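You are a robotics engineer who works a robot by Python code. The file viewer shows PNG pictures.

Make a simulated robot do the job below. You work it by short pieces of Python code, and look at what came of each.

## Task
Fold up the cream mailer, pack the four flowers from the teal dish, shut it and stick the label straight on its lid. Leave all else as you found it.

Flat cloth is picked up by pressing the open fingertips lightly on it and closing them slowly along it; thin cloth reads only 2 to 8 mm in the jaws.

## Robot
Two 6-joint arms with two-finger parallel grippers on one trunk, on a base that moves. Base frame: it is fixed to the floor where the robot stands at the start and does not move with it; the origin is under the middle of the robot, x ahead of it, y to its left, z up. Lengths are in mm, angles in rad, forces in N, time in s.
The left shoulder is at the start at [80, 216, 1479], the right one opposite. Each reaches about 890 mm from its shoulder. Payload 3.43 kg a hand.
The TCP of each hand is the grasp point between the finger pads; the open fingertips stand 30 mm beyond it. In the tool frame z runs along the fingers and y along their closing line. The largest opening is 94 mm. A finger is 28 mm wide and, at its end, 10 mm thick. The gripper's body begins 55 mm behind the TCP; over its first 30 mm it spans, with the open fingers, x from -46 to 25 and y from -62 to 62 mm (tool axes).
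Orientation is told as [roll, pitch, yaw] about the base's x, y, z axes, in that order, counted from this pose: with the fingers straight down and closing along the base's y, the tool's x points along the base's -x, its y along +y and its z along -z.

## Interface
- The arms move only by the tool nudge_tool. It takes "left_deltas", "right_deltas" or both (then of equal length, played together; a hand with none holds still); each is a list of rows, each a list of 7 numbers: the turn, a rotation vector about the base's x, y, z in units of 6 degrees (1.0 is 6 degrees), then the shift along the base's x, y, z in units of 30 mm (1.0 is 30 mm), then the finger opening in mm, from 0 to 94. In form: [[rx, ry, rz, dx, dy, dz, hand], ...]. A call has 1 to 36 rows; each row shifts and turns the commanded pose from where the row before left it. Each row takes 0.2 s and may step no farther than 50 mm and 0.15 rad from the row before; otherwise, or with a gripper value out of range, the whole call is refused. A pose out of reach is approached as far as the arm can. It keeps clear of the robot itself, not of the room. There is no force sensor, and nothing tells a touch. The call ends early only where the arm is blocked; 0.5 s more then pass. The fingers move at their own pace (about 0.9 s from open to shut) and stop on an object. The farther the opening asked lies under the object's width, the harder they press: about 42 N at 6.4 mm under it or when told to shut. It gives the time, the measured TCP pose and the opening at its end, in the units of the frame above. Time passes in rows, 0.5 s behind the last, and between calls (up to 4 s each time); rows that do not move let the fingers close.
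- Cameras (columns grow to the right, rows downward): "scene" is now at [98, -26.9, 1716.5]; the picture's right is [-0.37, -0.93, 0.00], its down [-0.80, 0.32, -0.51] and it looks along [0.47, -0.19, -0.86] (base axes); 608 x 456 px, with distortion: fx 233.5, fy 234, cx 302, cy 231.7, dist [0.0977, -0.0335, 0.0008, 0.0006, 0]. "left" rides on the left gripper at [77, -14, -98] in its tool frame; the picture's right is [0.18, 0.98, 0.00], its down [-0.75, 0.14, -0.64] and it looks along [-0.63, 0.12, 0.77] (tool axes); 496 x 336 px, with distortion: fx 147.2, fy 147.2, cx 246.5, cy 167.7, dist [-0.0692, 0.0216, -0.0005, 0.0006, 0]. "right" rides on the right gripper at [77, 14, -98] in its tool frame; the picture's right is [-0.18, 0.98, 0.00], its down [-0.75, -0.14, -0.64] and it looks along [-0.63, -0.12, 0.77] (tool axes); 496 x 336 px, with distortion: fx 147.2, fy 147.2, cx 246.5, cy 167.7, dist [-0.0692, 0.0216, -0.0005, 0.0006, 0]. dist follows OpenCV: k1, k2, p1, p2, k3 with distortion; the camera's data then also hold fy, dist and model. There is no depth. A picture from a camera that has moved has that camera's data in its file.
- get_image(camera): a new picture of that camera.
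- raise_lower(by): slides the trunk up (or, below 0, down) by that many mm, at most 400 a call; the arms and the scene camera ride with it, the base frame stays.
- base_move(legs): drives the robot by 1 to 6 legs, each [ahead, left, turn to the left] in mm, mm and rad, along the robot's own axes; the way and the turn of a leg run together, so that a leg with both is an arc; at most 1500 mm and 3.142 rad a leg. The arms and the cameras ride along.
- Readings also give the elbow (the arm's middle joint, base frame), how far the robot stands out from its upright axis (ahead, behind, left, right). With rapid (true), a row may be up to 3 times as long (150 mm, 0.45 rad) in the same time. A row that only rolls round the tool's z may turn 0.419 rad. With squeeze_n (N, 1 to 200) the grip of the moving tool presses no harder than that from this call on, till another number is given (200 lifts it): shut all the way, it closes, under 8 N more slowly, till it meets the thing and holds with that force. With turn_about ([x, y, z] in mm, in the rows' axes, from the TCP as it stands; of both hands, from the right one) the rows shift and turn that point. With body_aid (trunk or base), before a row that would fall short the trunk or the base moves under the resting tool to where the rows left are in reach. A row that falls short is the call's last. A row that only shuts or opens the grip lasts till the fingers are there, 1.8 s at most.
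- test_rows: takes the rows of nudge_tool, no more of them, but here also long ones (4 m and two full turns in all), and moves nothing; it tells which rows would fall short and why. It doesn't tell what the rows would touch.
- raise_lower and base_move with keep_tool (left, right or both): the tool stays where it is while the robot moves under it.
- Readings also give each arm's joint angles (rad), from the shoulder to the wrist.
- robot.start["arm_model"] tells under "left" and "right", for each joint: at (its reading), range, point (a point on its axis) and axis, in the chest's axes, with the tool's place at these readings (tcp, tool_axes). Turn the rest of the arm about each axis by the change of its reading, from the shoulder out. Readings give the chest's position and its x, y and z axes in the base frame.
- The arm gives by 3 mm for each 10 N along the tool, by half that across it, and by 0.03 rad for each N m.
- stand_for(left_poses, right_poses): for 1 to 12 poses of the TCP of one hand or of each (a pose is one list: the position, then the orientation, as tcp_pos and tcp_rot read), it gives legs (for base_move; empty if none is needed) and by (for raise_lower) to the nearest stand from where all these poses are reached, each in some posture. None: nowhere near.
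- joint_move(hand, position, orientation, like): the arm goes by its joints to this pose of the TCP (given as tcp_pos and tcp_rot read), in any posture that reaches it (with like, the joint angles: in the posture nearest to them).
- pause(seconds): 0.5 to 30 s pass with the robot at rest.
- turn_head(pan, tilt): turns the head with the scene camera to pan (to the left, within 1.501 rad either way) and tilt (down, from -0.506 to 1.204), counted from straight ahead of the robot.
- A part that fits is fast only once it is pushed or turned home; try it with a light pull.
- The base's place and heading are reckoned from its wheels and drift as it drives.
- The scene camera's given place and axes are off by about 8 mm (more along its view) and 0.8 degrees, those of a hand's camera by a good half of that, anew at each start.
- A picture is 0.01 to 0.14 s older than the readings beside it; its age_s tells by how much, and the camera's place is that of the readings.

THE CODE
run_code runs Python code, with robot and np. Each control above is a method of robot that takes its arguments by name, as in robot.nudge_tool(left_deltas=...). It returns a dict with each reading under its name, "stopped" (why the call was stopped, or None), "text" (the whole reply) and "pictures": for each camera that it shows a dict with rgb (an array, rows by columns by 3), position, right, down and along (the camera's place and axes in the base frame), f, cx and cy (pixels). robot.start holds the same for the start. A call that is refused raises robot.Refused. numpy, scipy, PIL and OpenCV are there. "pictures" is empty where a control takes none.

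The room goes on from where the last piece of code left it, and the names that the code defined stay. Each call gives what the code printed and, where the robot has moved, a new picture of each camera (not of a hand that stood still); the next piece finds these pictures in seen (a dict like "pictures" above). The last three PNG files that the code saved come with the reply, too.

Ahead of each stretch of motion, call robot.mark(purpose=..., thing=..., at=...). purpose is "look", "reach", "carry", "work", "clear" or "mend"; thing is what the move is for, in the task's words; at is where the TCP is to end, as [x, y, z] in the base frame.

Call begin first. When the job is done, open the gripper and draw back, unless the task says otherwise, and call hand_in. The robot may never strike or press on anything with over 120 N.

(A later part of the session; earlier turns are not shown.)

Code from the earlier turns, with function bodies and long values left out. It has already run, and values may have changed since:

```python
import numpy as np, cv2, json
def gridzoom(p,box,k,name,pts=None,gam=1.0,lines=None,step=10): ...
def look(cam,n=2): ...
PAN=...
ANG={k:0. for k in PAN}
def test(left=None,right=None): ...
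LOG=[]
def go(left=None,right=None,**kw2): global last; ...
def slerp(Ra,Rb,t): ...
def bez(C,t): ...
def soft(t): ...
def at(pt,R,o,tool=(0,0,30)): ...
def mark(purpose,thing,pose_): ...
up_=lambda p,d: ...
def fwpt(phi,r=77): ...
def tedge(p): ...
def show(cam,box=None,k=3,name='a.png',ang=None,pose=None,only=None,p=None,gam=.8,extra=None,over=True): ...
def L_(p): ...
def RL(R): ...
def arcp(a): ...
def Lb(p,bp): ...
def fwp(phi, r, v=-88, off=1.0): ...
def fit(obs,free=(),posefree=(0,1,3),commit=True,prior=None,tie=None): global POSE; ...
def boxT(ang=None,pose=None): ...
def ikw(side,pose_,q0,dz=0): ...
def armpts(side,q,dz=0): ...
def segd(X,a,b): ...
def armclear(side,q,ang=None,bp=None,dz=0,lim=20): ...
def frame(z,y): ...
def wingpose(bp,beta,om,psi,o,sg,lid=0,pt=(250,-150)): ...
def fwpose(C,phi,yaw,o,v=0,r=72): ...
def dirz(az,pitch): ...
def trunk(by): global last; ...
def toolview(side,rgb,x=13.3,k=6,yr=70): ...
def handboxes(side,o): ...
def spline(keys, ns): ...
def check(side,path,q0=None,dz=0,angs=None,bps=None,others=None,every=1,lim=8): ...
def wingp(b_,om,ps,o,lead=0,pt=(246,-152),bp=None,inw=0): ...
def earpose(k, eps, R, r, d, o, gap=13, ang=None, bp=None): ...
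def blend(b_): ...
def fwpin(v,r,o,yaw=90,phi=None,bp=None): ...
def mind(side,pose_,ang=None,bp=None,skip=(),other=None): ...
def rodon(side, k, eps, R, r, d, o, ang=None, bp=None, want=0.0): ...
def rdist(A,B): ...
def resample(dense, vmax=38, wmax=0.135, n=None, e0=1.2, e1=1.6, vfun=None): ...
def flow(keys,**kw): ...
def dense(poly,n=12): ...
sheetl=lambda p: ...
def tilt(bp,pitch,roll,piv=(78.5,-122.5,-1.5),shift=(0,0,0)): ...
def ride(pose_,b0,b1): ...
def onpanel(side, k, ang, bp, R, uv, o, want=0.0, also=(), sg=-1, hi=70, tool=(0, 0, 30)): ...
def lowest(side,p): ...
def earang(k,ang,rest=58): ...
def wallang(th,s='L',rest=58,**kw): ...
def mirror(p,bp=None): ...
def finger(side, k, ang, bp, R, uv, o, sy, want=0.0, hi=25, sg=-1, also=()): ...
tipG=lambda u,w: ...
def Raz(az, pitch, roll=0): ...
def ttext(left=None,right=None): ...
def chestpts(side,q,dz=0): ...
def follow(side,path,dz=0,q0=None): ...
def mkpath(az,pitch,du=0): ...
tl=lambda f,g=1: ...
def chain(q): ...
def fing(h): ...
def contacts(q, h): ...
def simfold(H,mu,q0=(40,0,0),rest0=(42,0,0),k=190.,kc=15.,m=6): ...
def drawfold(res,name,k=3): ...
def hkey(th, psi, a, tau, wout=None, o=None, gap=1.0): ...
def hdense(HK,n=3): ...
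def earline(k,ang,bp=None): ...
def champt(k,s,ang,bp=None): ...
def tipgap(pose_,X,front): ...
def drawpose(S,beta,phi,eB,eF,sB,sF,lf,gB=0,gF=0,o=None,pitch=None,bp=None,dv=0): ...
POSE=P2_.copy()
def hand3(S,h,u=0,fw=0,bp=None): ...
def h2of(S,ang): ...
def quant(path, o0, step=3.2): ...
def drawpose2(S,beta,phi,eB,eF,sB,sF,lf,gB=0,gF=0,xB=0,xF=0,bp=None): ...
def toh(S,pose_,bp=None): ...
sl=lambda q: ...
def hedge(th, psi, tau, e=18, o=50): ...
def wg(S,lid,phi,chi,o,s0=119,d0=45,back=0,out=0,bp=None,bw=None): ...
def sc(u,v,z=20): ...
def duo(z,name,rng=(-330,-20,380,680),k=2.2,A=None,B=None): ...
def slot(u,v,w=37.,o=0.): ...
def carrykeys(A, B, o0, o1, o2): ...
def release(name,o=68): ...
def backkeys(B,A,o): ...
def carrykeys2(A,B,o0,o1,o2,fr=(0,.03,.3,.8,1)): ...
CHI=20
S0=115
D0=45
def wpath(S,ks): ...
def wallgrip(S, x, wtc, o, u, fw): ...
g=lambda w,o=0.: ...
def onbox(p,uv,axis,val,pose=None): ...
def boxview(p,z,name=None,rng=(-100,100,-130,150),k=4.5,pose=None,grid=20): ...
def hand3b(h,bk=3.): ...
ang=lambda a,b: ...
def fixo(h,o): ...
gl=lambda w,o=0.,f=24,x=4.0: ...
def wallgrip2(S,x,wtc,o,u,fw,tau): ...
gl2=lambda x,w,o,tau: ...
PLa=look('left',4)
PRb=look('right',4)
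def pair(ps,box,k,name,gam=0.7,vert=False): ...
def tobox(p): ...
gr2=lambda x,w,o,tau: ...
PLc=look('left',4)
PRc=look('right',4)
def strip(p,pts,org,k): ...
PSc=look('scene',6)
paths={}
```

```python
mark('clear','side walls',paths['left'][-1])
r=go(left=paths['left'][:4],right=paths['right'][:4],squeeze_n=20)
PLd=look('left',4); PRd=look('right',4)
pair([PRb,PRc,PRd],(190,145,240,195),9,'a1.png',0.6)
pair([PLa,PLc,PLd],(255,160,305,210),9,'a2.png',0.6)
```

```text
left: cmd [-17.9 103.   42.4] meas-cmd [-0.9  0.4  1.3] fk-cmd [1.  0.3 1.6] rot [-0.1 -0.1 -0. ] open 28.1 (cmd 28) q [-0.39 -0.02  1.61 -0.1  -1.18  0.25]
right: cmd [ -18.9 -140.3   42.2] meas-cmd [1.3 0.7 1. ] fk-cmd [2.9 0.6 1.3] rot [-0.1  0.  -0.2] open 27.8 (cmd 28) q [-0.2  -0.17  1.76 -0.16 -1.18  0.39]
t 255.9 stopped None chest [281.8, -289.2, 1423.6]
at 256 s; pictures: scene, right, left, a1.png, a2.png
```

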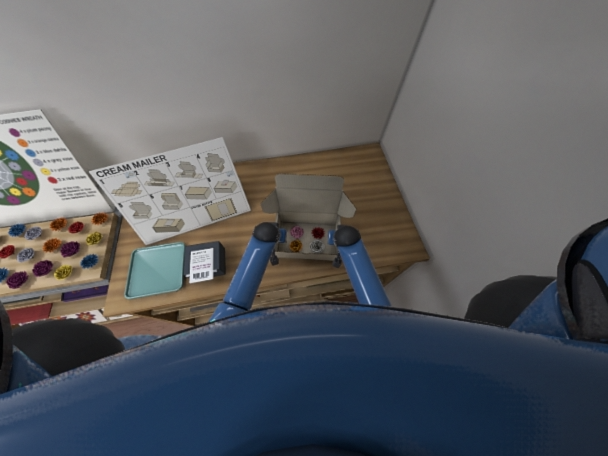

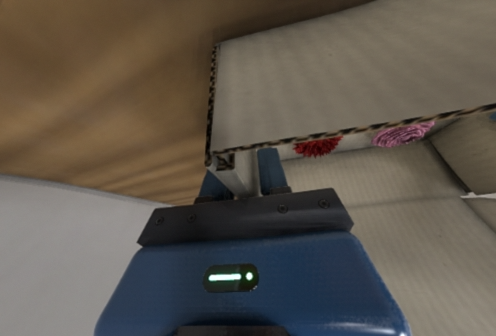

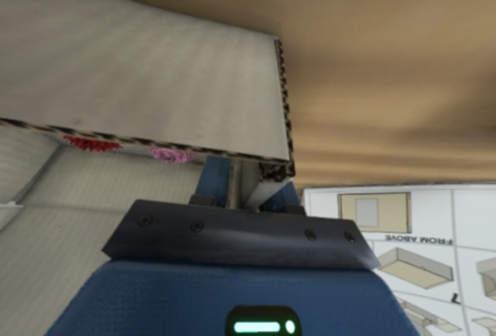

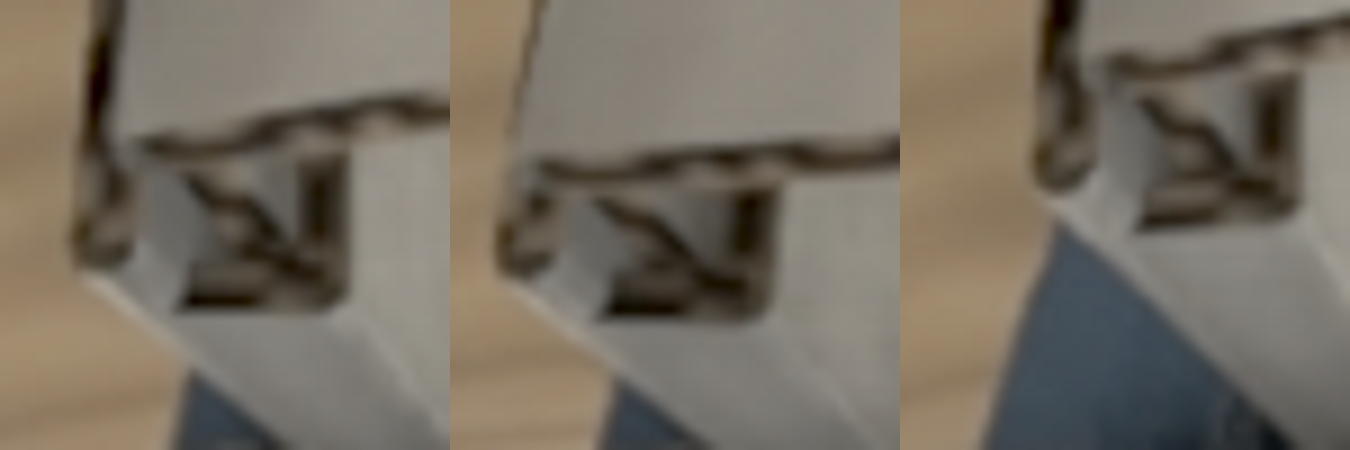

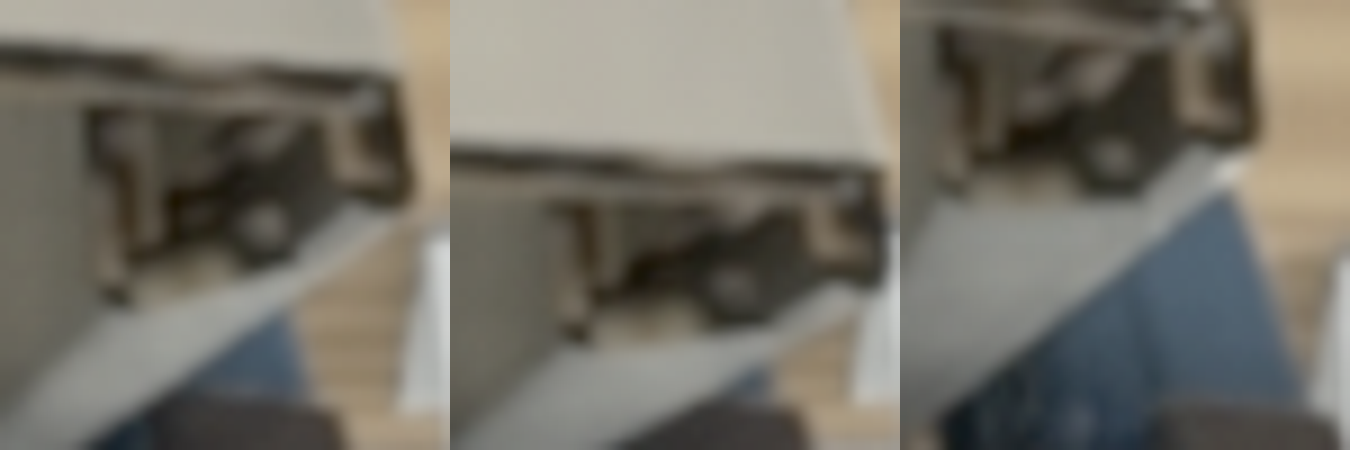

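```python
mark('reach','lid wings',paths['left'][-1])
r=go(left=paths['left'][4:],right=paths['right'][4:])
PLe=look('left',4); PRe=look('right',4); PSe=look('scene',4)
show('left',(0,0,496,336),2,'a1.png',p=PLe)
show('right',(0,0,496,336),2,'a2.png',p=PRe)
show('scene',(235,150,415,275),7,'a3.png',p=PSe)
```

```text
left: cmd [  5.6 160.4 190.9] meas-cmd [-1.6 -0.1 -0.4] fk-cmd [-0.4 -0.8 -0.4] rot [-0.3  0.2 -0.2] open 29.8 (cmd 30) q [-0.09  0.16  1.88  0.27 -1.78 -0.76]
right: cmd [  -2.5 -198.6  190.9] meas-cmd [ 1.1  0.2 -0.3] fk-cmd [1.5 0.8 0.3] rot [-0.3  0.   0.1] open 29.7 (cmd 30) q [ 0.17 -0.02  2.1   0.25 -1.8  -0.71]
t 258.9 stopped None chest [280.6, -289.5, 1423.4]
at 259 s; pictures: scene, right, left, a1.png, a2.png, a3.png
```

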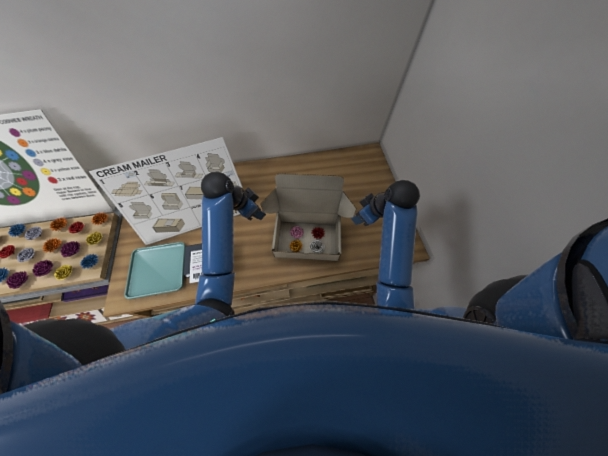

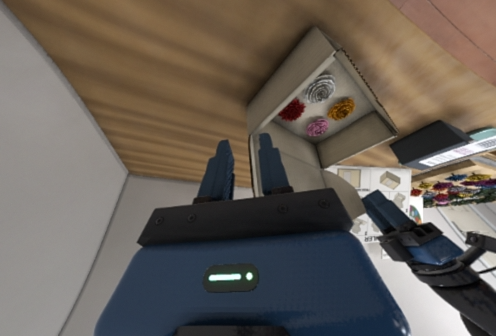

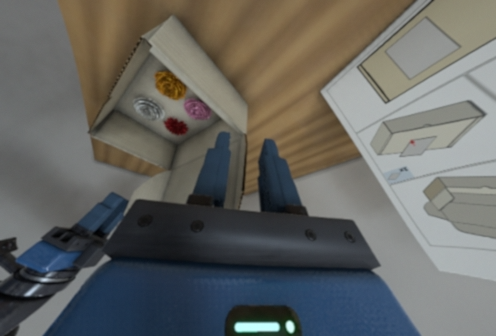

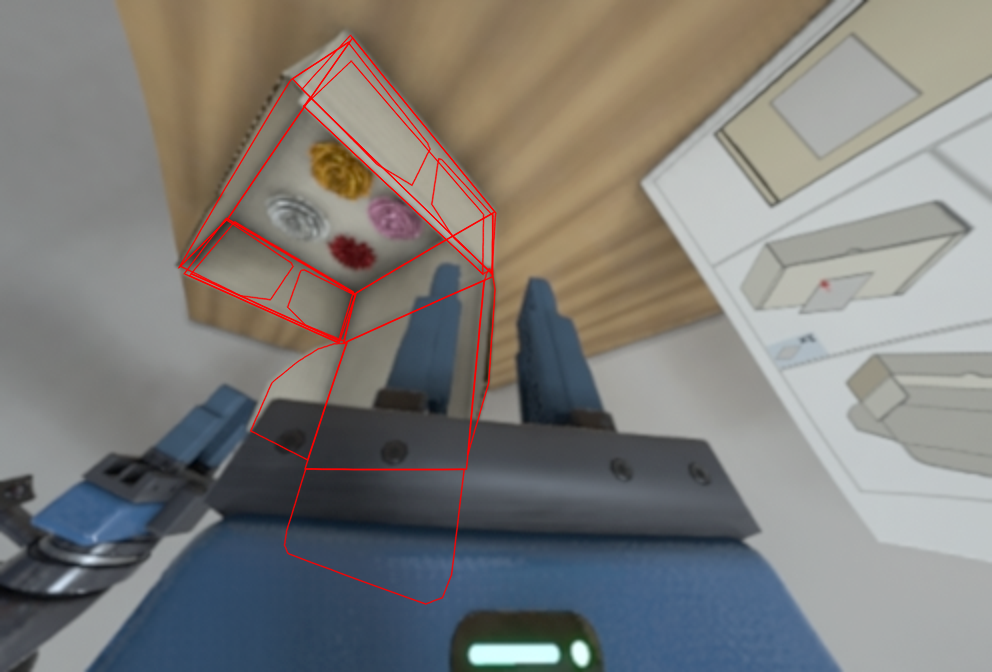

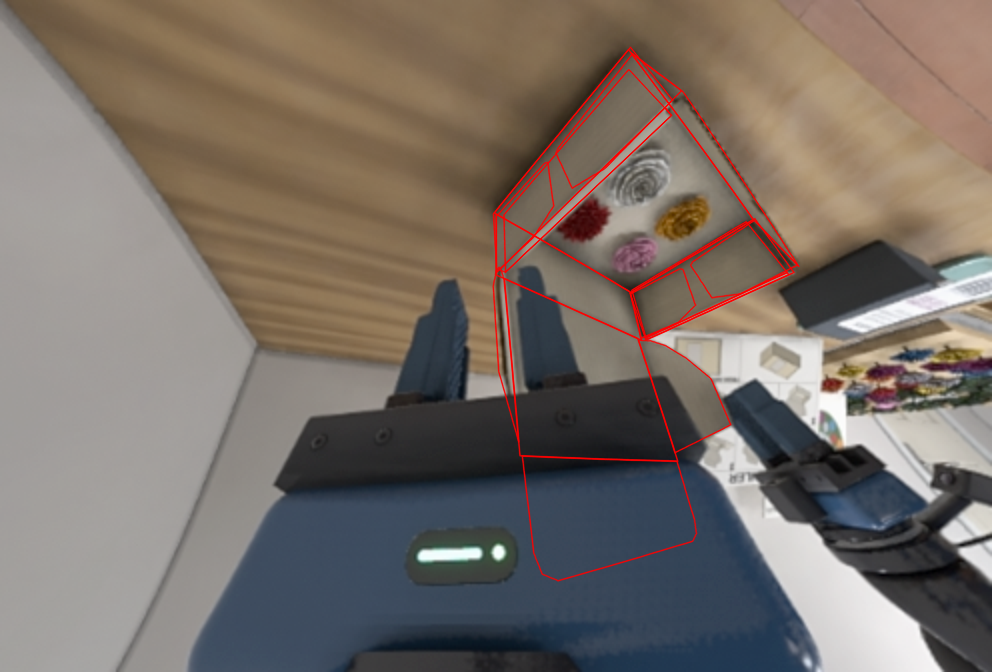

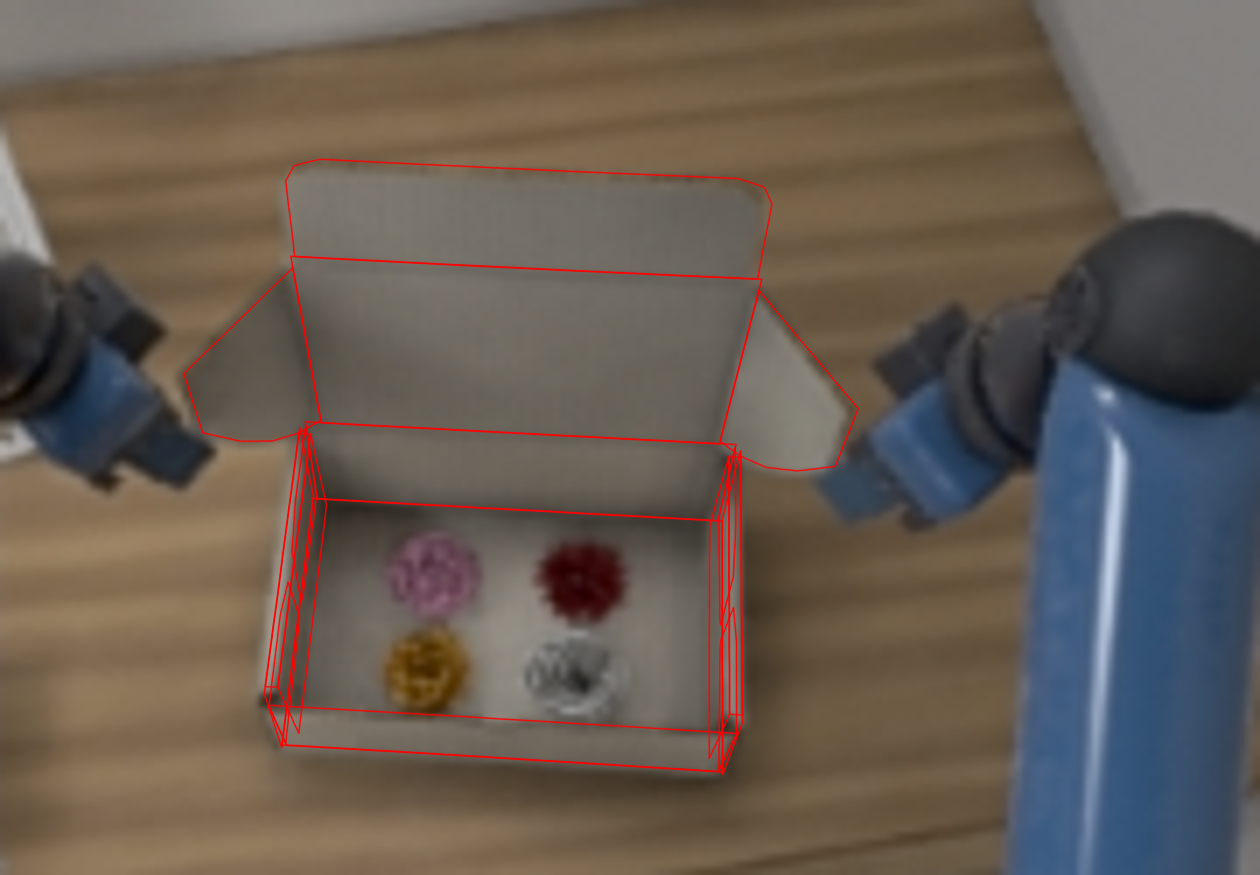

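```python
gridzoom(PLe,(85,95,185,180),10,'a1.png',step=50,gam=0.7)
gridzoom(PRe,(305,95,405,180),10,'a2.png',step=50,gam=0.7)
gridzoom(PLe,(345,0,496,190),6,'a3.png',step=50,gam=1)
```

```text
at 259 s; pictures: a1.png, a2.png, a3.png
```

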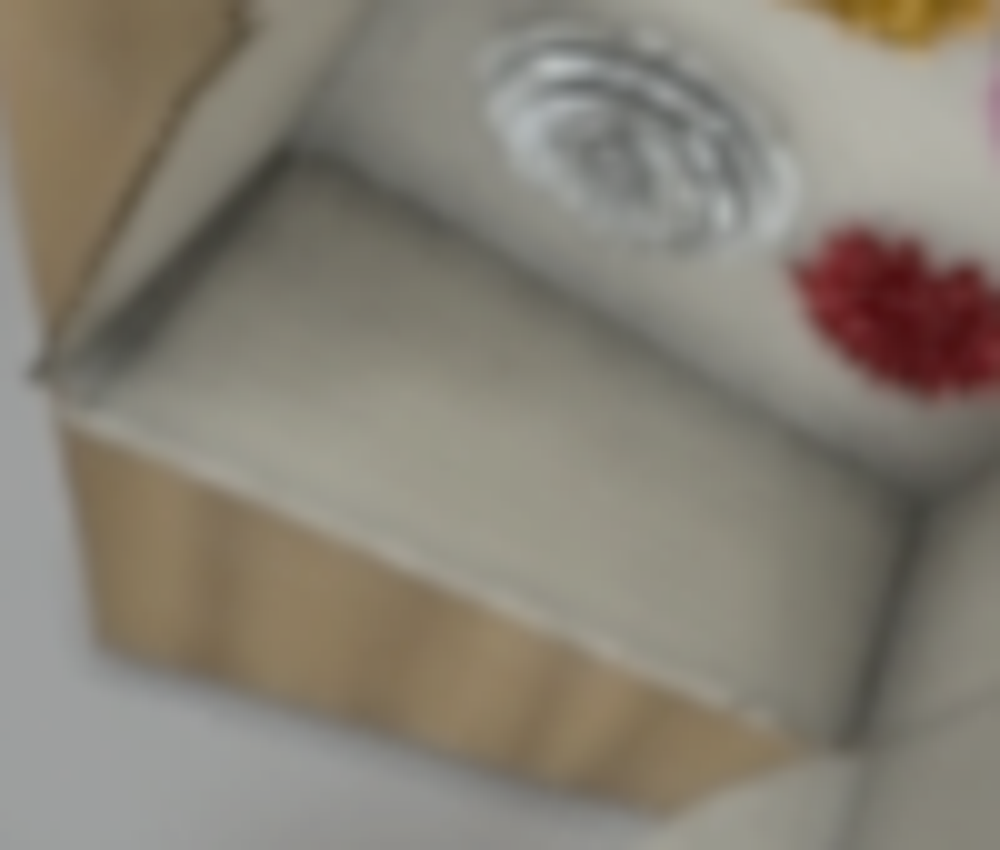

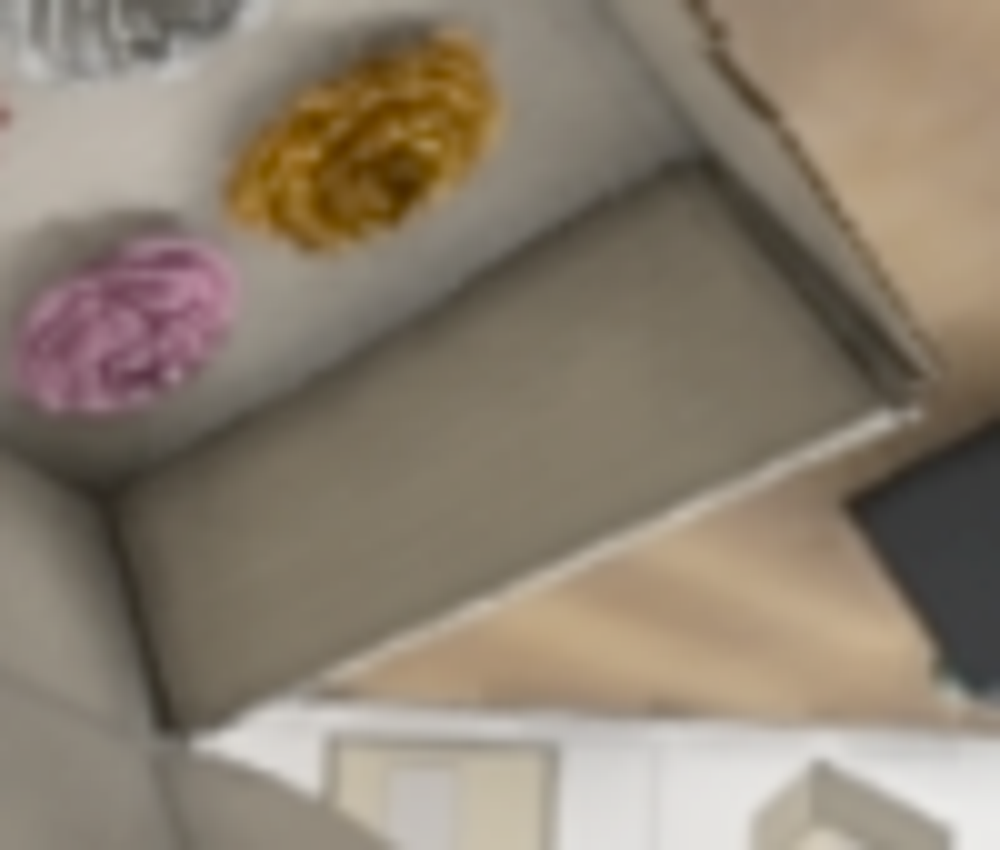

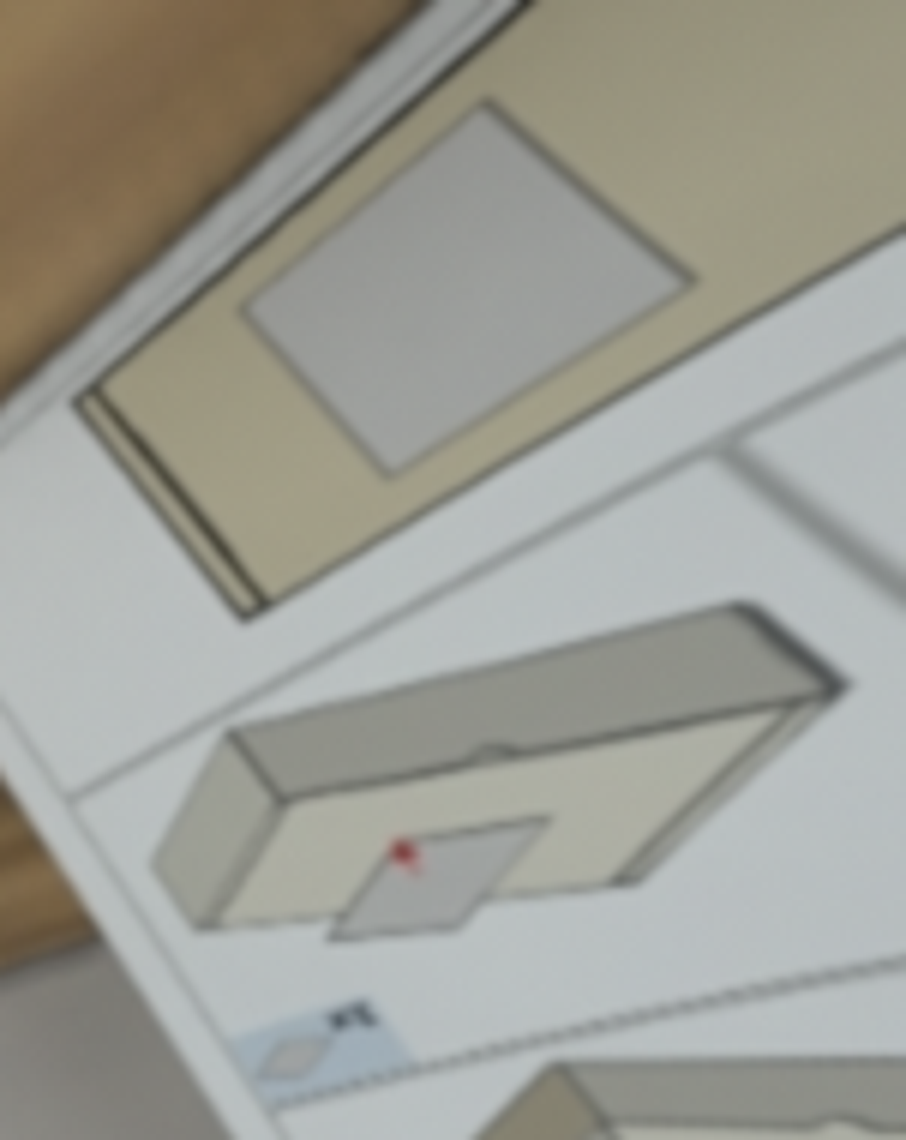

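```python
import dis
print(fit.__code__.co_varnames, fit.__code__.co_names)
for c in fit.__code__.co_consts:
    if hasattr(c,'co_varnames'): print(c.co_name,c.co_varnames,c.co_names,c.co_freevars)
for k in ('floor','FW','BW','OL','SL','IL','OR'): print(k,PAN[k][0],PAN[k][1],PAN[k][2],np.round(PAN[k][3][:,:2],1).tolist())
show('left',(80,5,270,225),5,'a1.png',p=PLe,only=['floor','FW','BW','lid','WL','WR','OL','SL','SR','OR'])
show('right',(230,15,420,235),5,'a2.png',p=PRe,only=['floor','FW','BW','lid','WL','WR','OL','SL','SR','OR'])
```

```text
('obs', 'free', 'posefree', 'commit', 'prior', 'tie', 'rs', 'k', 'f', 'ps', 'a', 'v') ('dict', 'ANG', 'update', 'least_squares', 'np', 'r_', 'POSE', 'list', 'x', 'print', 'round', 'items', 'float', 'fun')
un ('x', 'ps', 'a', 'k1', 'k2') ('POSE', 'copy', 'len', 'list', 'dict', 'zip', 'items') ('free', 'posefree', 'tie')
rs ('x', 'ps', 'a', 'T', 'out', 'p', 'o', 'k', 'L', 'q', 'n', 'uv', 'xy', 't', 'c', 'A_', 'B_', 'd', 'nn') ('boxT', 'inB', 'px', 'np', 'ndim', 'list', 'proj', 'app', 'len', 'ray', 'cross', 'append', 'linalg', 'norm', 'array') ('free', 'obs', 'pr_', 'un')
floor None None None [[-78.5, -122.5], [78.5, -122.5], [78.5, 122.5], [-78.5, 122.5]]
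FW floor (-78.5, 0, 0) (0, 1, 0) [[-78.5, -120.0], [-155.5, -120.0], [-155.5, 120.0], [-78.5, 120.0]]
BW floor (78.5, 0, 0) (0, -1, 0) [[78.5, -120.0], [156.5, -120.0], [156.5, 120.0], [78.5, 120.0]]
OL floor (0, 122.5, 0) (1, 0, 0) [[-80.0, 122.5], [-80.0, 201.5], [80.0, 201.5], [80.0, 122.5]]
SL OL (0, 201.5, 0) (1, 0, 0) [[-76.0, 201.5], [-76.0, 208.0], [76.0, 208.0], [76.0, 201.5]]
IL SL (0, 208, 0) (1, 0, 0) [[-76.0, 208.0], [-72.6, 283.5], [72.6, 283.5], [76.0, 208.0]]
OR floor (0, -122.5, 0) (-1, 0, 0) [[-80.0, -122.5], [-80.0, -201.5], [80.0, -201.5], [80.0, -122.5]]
at 259 s; pictures: a1.png, a2.png
```

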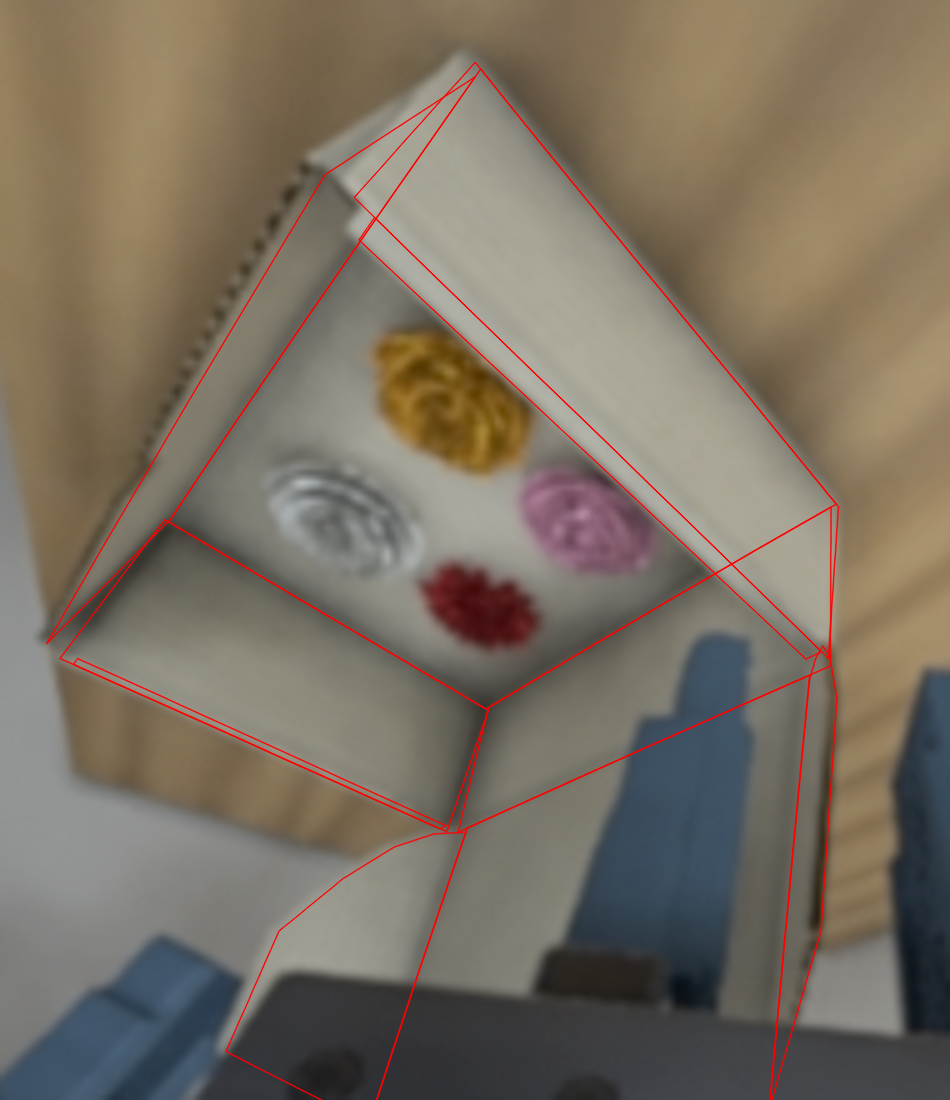

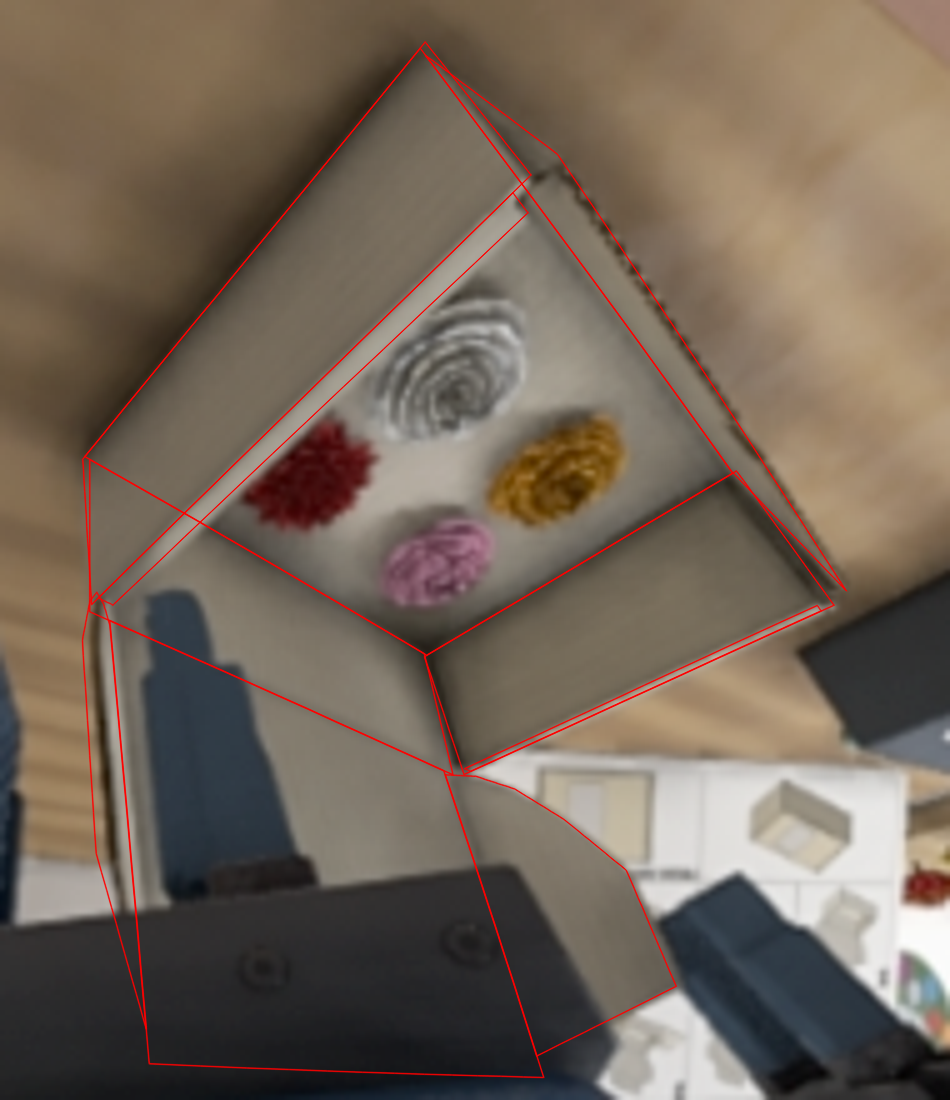

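```python
POSE[:]=[-12,-18,0,-0.6,0,0]
S0=118
def wgs(S,lid,phi,o,d0=45,s0=None,chi=20,back=0,out=0): return wg(S,lid,phi,chi,o,S0 if s0 is None else s0,d0,back,out)
paths={}
for S,side in (('L','left'),('R','right')):
    P=[wgs(S,6,45,30,d0=86),wgs(S,6,45,26,d0=68),wgs(S,6,45,20,d0=53),wgs(S,6.2,46.5,9,d0=46)]
    ph=[50,55,61,67.5,74,80.5,87,92.5,96,97]
    P+=[wgs(S,6.2+5.8*((p-46.5)/50.5)**1.3,p,9) for p in ph]
    paths[side]=P
    print(check(side,P,angs=[dict(lid=6,WL=44,WR=44)]*4+[dict(lid=6.2+5.8*((p-46.5)/50.5)**1.3,WL=p-3,WR=p-3) for p in ph]))
print(test(paths['left'],paths['right']))
```

```text
l 0 [ 11. 154. 194.] o30 q [-0.11  0.17  1.87  0.26 -1.77 -0.74]  dq0.03 
l 1 [ 23. 141. 194.] o26 q [-0.14  0.21  1.83  0.25 -1.75 -0.71]  dq0.04 
l 2 [ 34. 130. 195.] o20 q [-0.17  0.23  1.79  0.24 -1.74 -0.69]  dq0.04 WL:f+b=6
l 3 [ 37. 124. 195.] o9 q [-0.18  0.24  1.78  0.23 -1.72 -0.65]  dq0.04 WL:f+b=-1
l 4 [ 36. 121. 195.] o9 q [-0.2   0.23  1.8   0.21 -1.71 -0.59]  dq0.07 WL:f+b=-1
l 5 [ 33. 118. 194.] o9 q [-0.22  0.21  1.82  0.17 -1.69 -0.49]  dq0.10 WL:f+b=-1
l 6 [ 29. 114. 194.] o9 q [-0.25  0.18  1.85  0.13 -1.66 -0.37]  dq0.12 WL:f+b=-1
l 7 [ 25. 110. 193.] o9 q [-0.28  0.16  1.88  0.08 -1.64 -0.24]  dq0.13 WL:f+b=-1
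l 8 [ 22. 105. 192.] o9 q [-0.31  0.14  1.89  0.03 -1.61 -0.11]  dq0.13 WL:f+b=-1
l 9 [ 19. 100. 191.] o9 q [-0.35  0.13  1.9  -0.03 -1.59  0.03]  dq0.14 WL:f+b=-1
l 10 [ 17.  95. 190.] o9 q [-0.38  0.12  1.91 -0.09 -1.58  0.17]  dq0.14 WL:f+b=-1
l 11 [ 15.  91. 190.] o9 q [-0.42  0.11  1.91 -0.14 -1.57  0.29]  dq0.12 WL:f+b=-1
l 12 [ 14.  88. 189.] o9 q [-0.43  0.11  1.91 -0.17 -1.57  0.36]  dq0.08 WL:f+b=-1
l 13 [ 14.  87. 189.] o9 q [-0.44  0.11  1.9  -0.17 -1.57  0.38]  dq0.02 WL:f+b=-1
[-0.44000925  0.11143499  0.          1.90469346 -0.1749891  -1.56789112
  0.38232184]
r 0 [   7. -190.  194.] o30 q [ 0.15  0.01  2.07  0.25 -1.8  -0.7 ]  dq0.03 
r 1 [  20. -177.  194.] o26 q [ 0.11  0.05  2.03  0.24 -1.79 -0.67]  dq0.04 
r 2 [  31. -167.  195.] o20 q [ 0.09  0.08  2.    0.23 -1.78 -0.65]  dq0.03 WR:f-b=6
r 3 [  34. -161.  195.] o9 q [ 0.07  0.08  1.99  0.22 -1.76 -0.61]  dq0.04 WR:f-b=-1
r 4 [  33. -158.  195.] o9 q [ 0.05  0.07  2.    0.2  -1.75 -0.54]  dq0.07 WR:f-b=-1
r 5 [  30. -155.  194.] o9 q [ 0.02  0.05  2.02  0.16 -1.72 -0.44]  dq0.10 WR:f-b=-1
r 6 [  26. -151.  194.] o9 q [-0.01  0.03  2.05  0.11 -1.7  -0.32]  dq0.12 WR:f-b=-1
r 7 [  22. -147.  193.] o9 q [-0.05  0.01  2.06  0.06 -1.67 -0.19]  dq0.13 WR:f-b=-1
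r 8 [  19. -142.  192.] o9 q [-0.09 -0.01  2.08 -0.   -1.64 -0.05]  dq0.14 WR:f-b=-1
r 9 [  17. -137.  191.] o9 q [-0.13 -0.02  2.08 -0.06 -1.63  0.09]  dq0.14 WR:f-b=-1
r 10 [  14. -132.  190.] o9 q [-0.18 -0.03  2.08 -0.12 -1.61  0.23]  dq0.14 WR:f-b=-1
r 11 [  13. -127.  190.] o9 q [-0.21 -0.03  2.08 -0.17 -1.61  0.36]  dq0.12 WR:f-b=-1
r 12 [  12. -125.  189.] o9 q [-0.23 -0.03  2.07 -0.2  -1.61  0.43]  dq0.08 WR:f-b=-1
r 13 [  12. -124.  189.] o9 q [-0.24 -0.03  2.07 -0.21 -1.61  0.45]  dq0.02 WR:f-b=-1
[-0.24100576 -0.03235805  0.          2.07307195 -0.21252089 -1.60708175
  0.45448044]
left_deltas 14 rows, max step 18.0 mm 0.114 rad
right_deltas 14 rows, max step 18.0 mm 0.114 rad
every row is in reach
None
at 259 s; pictures: scene
```

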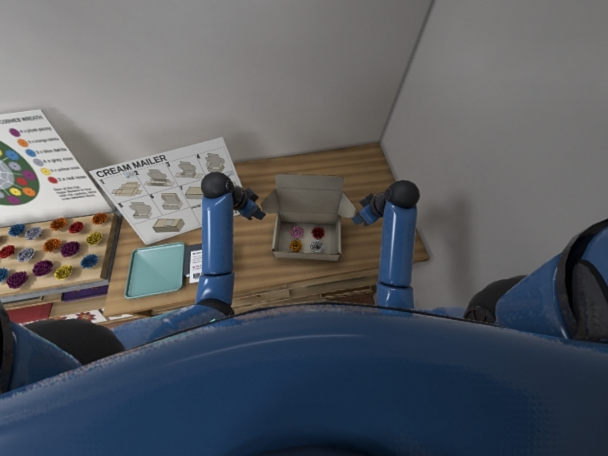

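```python
mark('work','lid wings',paths['left'][-1])
r=go(left=paths['left'],right=paths['right'],squeeze_n=14)
ANG.update(lid=12,WL=94,WR=94)
PLf=look('left',4); PRf=look('right',4); PSf=look('scene',4)
show('left',(0,0,496,336),2,'a1.png',p=PLf,only=['floor','FW','BW','lid','WL','WR','OL','SL','SR','OR','tuck'])
show('right',(0,0,496,336),2,'a2.png',p=PRf,only=['floor','FW','BW','lid','WL','WR','OL','SL','SR','OR','tuck'])
show('scene',(235,150,415,275),7,'a3.png',p=PSf,only=['floor','FW','BW','lid','WL','WR','OL','SL','SR','OR','tuck'])
```

```text
left: cmd [ 14.   87.2 188.9] meas-cmd [-1.1  0.1 -0.6] fk-cmd [-1.5  0.1  0.1] rot [-0.3  0.   0.1] open 8.4 (cmd 9) q [-0.44  0.1   1.92 -0.17 -1.57  0.38]
right: cmd [  11.8 -123.8  188.9] meas-cmd [ 1.2 -1.1  1.2] fk-cmd [ 1.8 -0.4  0.3] rot [-0.2  0.1 -0. ] open 10.6 (cmd 9) q [-0.24 -0.03  2.08 -0.22 -1.61  0.45]
t 262.1 stopped None chest [280.9, -289.7, 1423.4]
at 262 s; pictures: scene, right, left, a1.png, a2.png, a3.png
```

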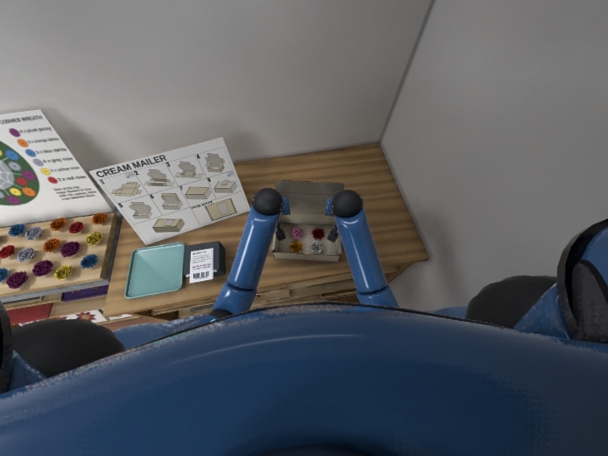

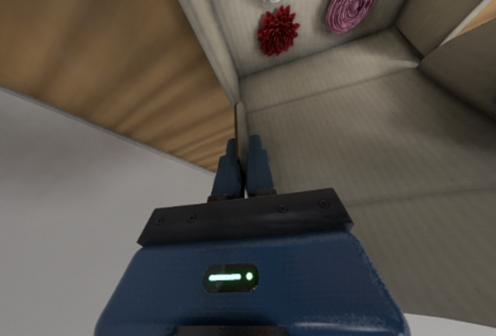

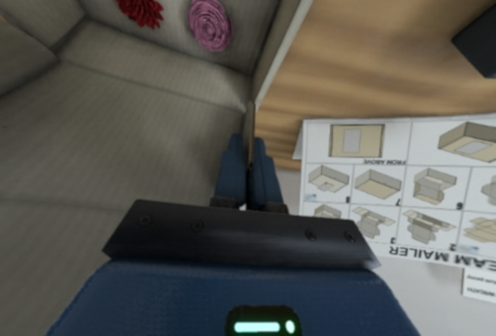

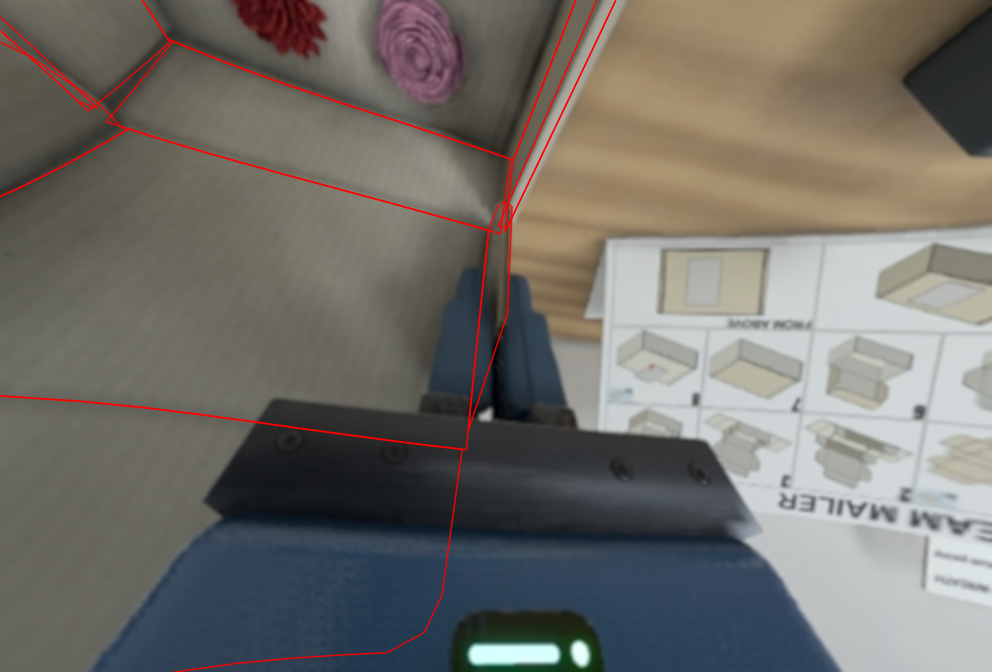

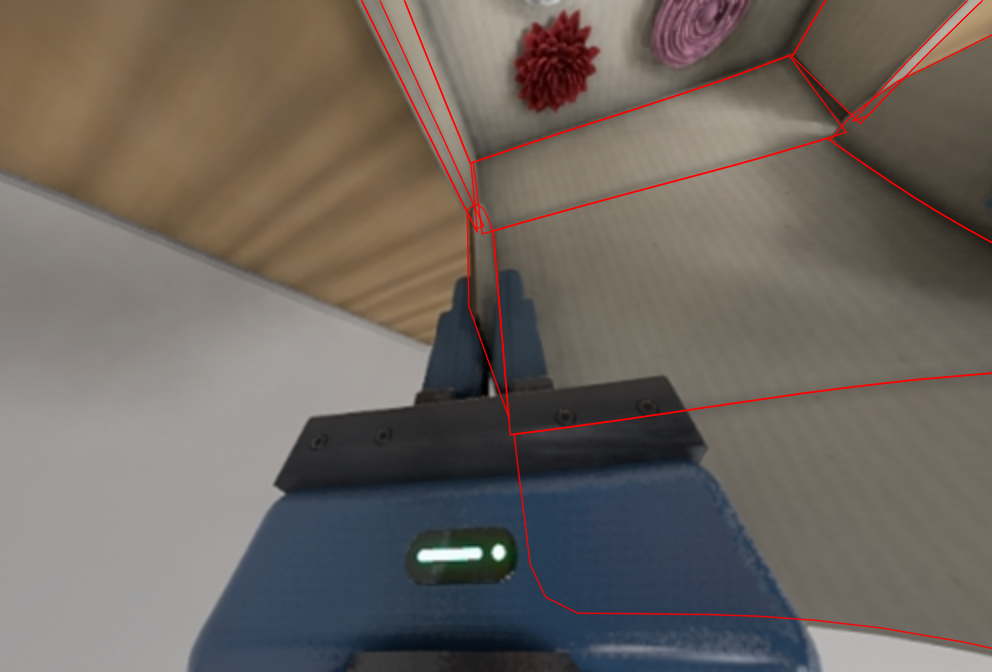

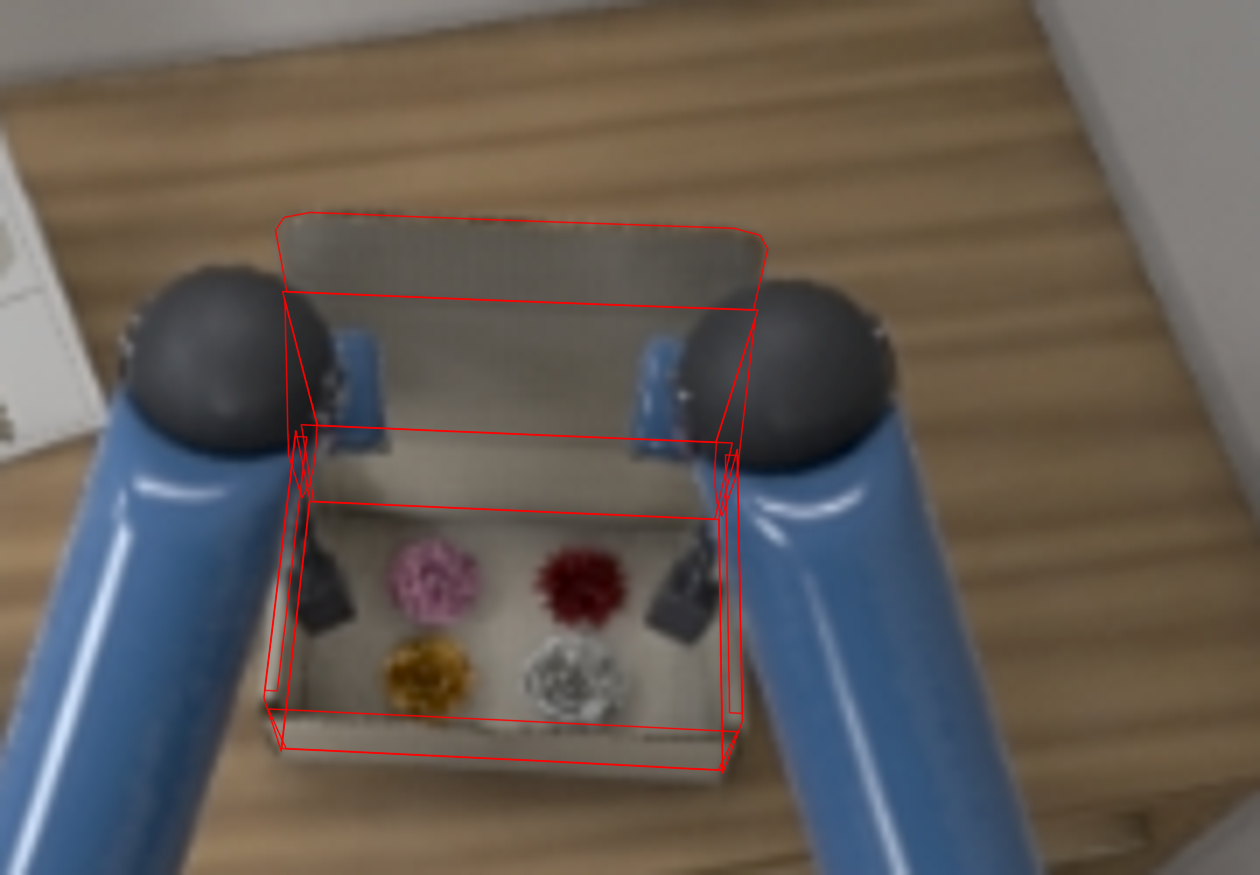

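```python
gridzoom(PLf,(225,70,285,170),10,'a1.png',step=50,gam=0.7)
gridzoom(PRf,(210,70,270,170),10,'a2.png',step=50,gam=0.7)
show('left',(225,70,285,170),10,'a3.png',p=PLf,only=['WL','IL','SL','lid'])
```

```text
at 262 s; pictures: a1.png, a2.png, a3.png
```

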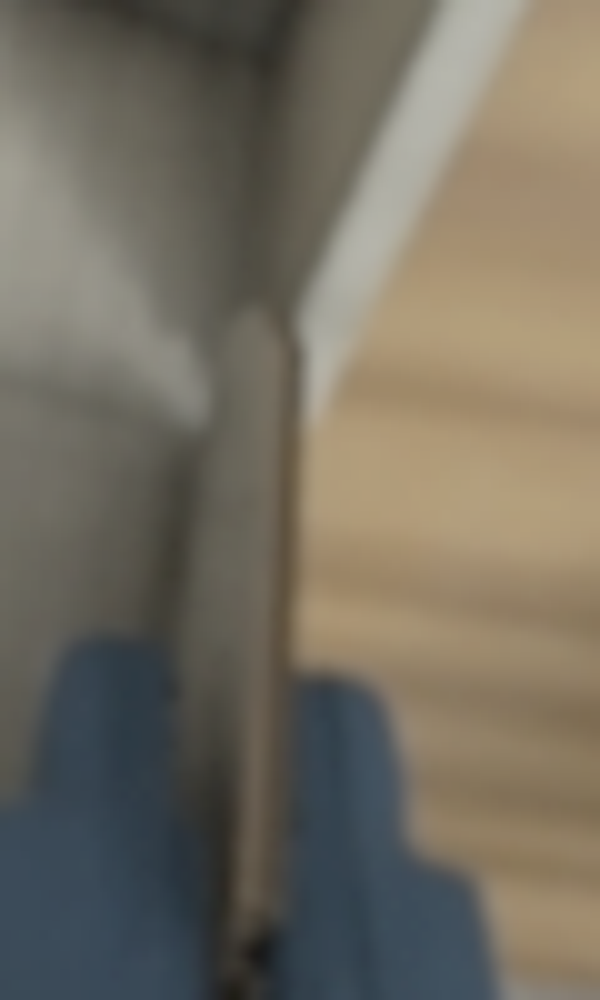

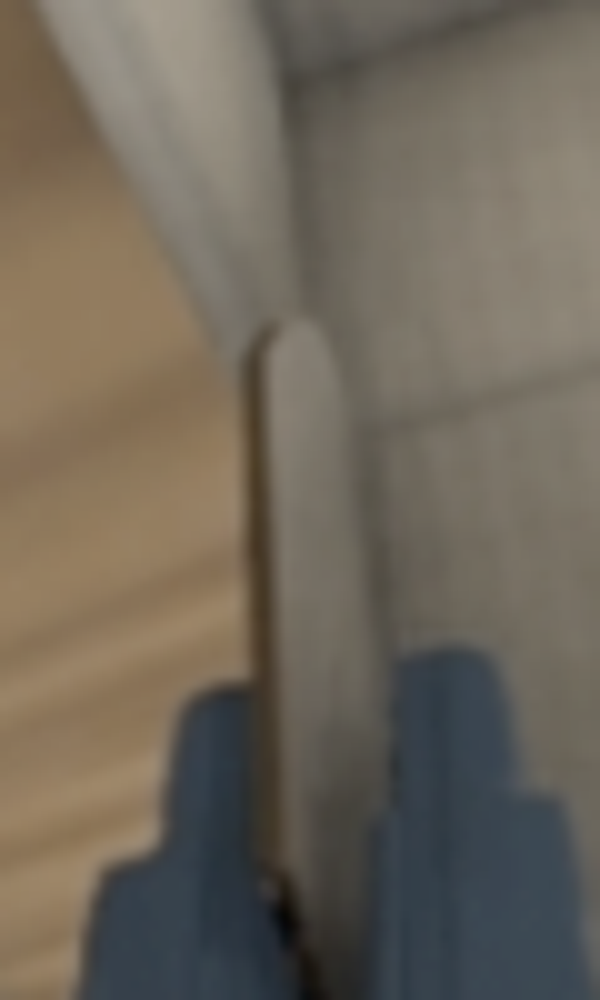

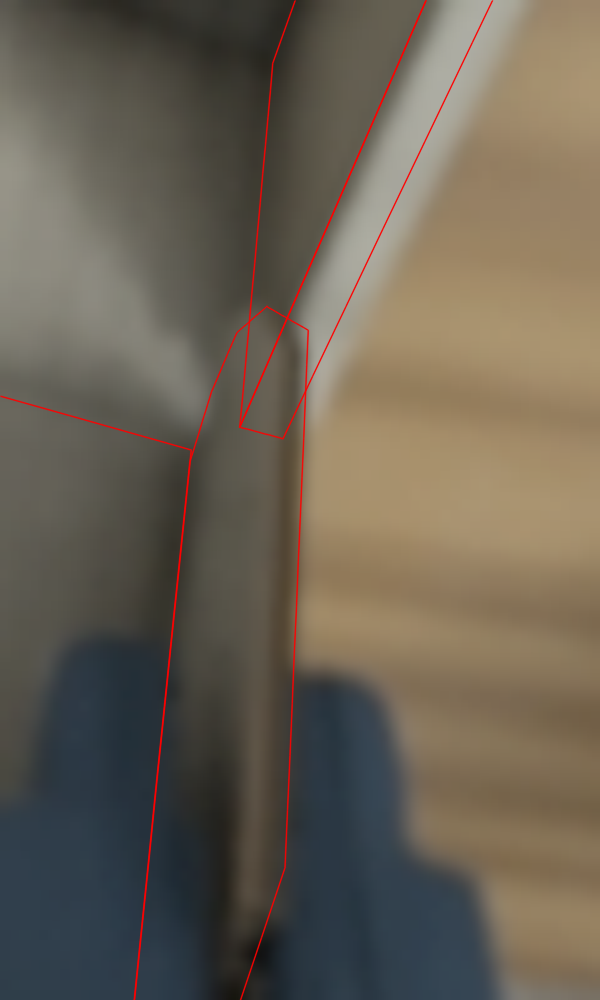

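```python
POSE[0]=-13
ls=[14,18,23,28,33,37,39]
paths={side:[wgs(S,l,97,9) for l in ls] for S,side in (('L','left'),('R','right'))}
print(test(paths['left'],paths['right']))
mark('work','mailer lid',paths['left'][-1])
r=go(left=paths['left'],right=paths['right'])
ANG.update(lid=39)
PLg=look('left',4); PRg=look('right',4); PSg=look('scene',4)
ON=['floor','FW','BW','lid','WL','WR','OL','SL','SR','OR','tuck']
show('left',(0,0,496,336),2,'a1.png',p=PLg,only=ON)
show('right',(0,0,496,336),2,'a2.png',p=PRg,only=ON)
show('scene',(235,150,415,275),7,'a3.png',p=PSg,only=ON)
```

```text
left_deltas 7 rows, max step 11.0 mm 0.087 rad
right_deltas 7 rows, max step 11.0 mm 0.087 rad
every row is in reach
None
left: cmd [-30.9  87.7 149.7] meas-cmd [-2.4  0.6 -0.7] fk-cmd [ 0.2  0.6 -0.6] rot [ 0.   0.1 -0.3] open 8.4 (cmd 9) q [-0.56 -0.25  1.95 -0.5  -0.88  0.71]
right: cmd [ -33.1 -123.3  149.7] meas-cmd [ 1.4  1.6 -0.8] fk-cmd [ 1.4 -0.1 -0.7] rot [ 0.1 -0.   0.1] open 10.5 (cmd 9) q [-0.44 -0.38  2.05 -0.64 -0.94  0.9 ]
t 264.0 stopped None chest [280.9, -289.6, 1423.4]
at 264 s; pictures: scene, right, left, a1.png, a2.png, a3.png
```

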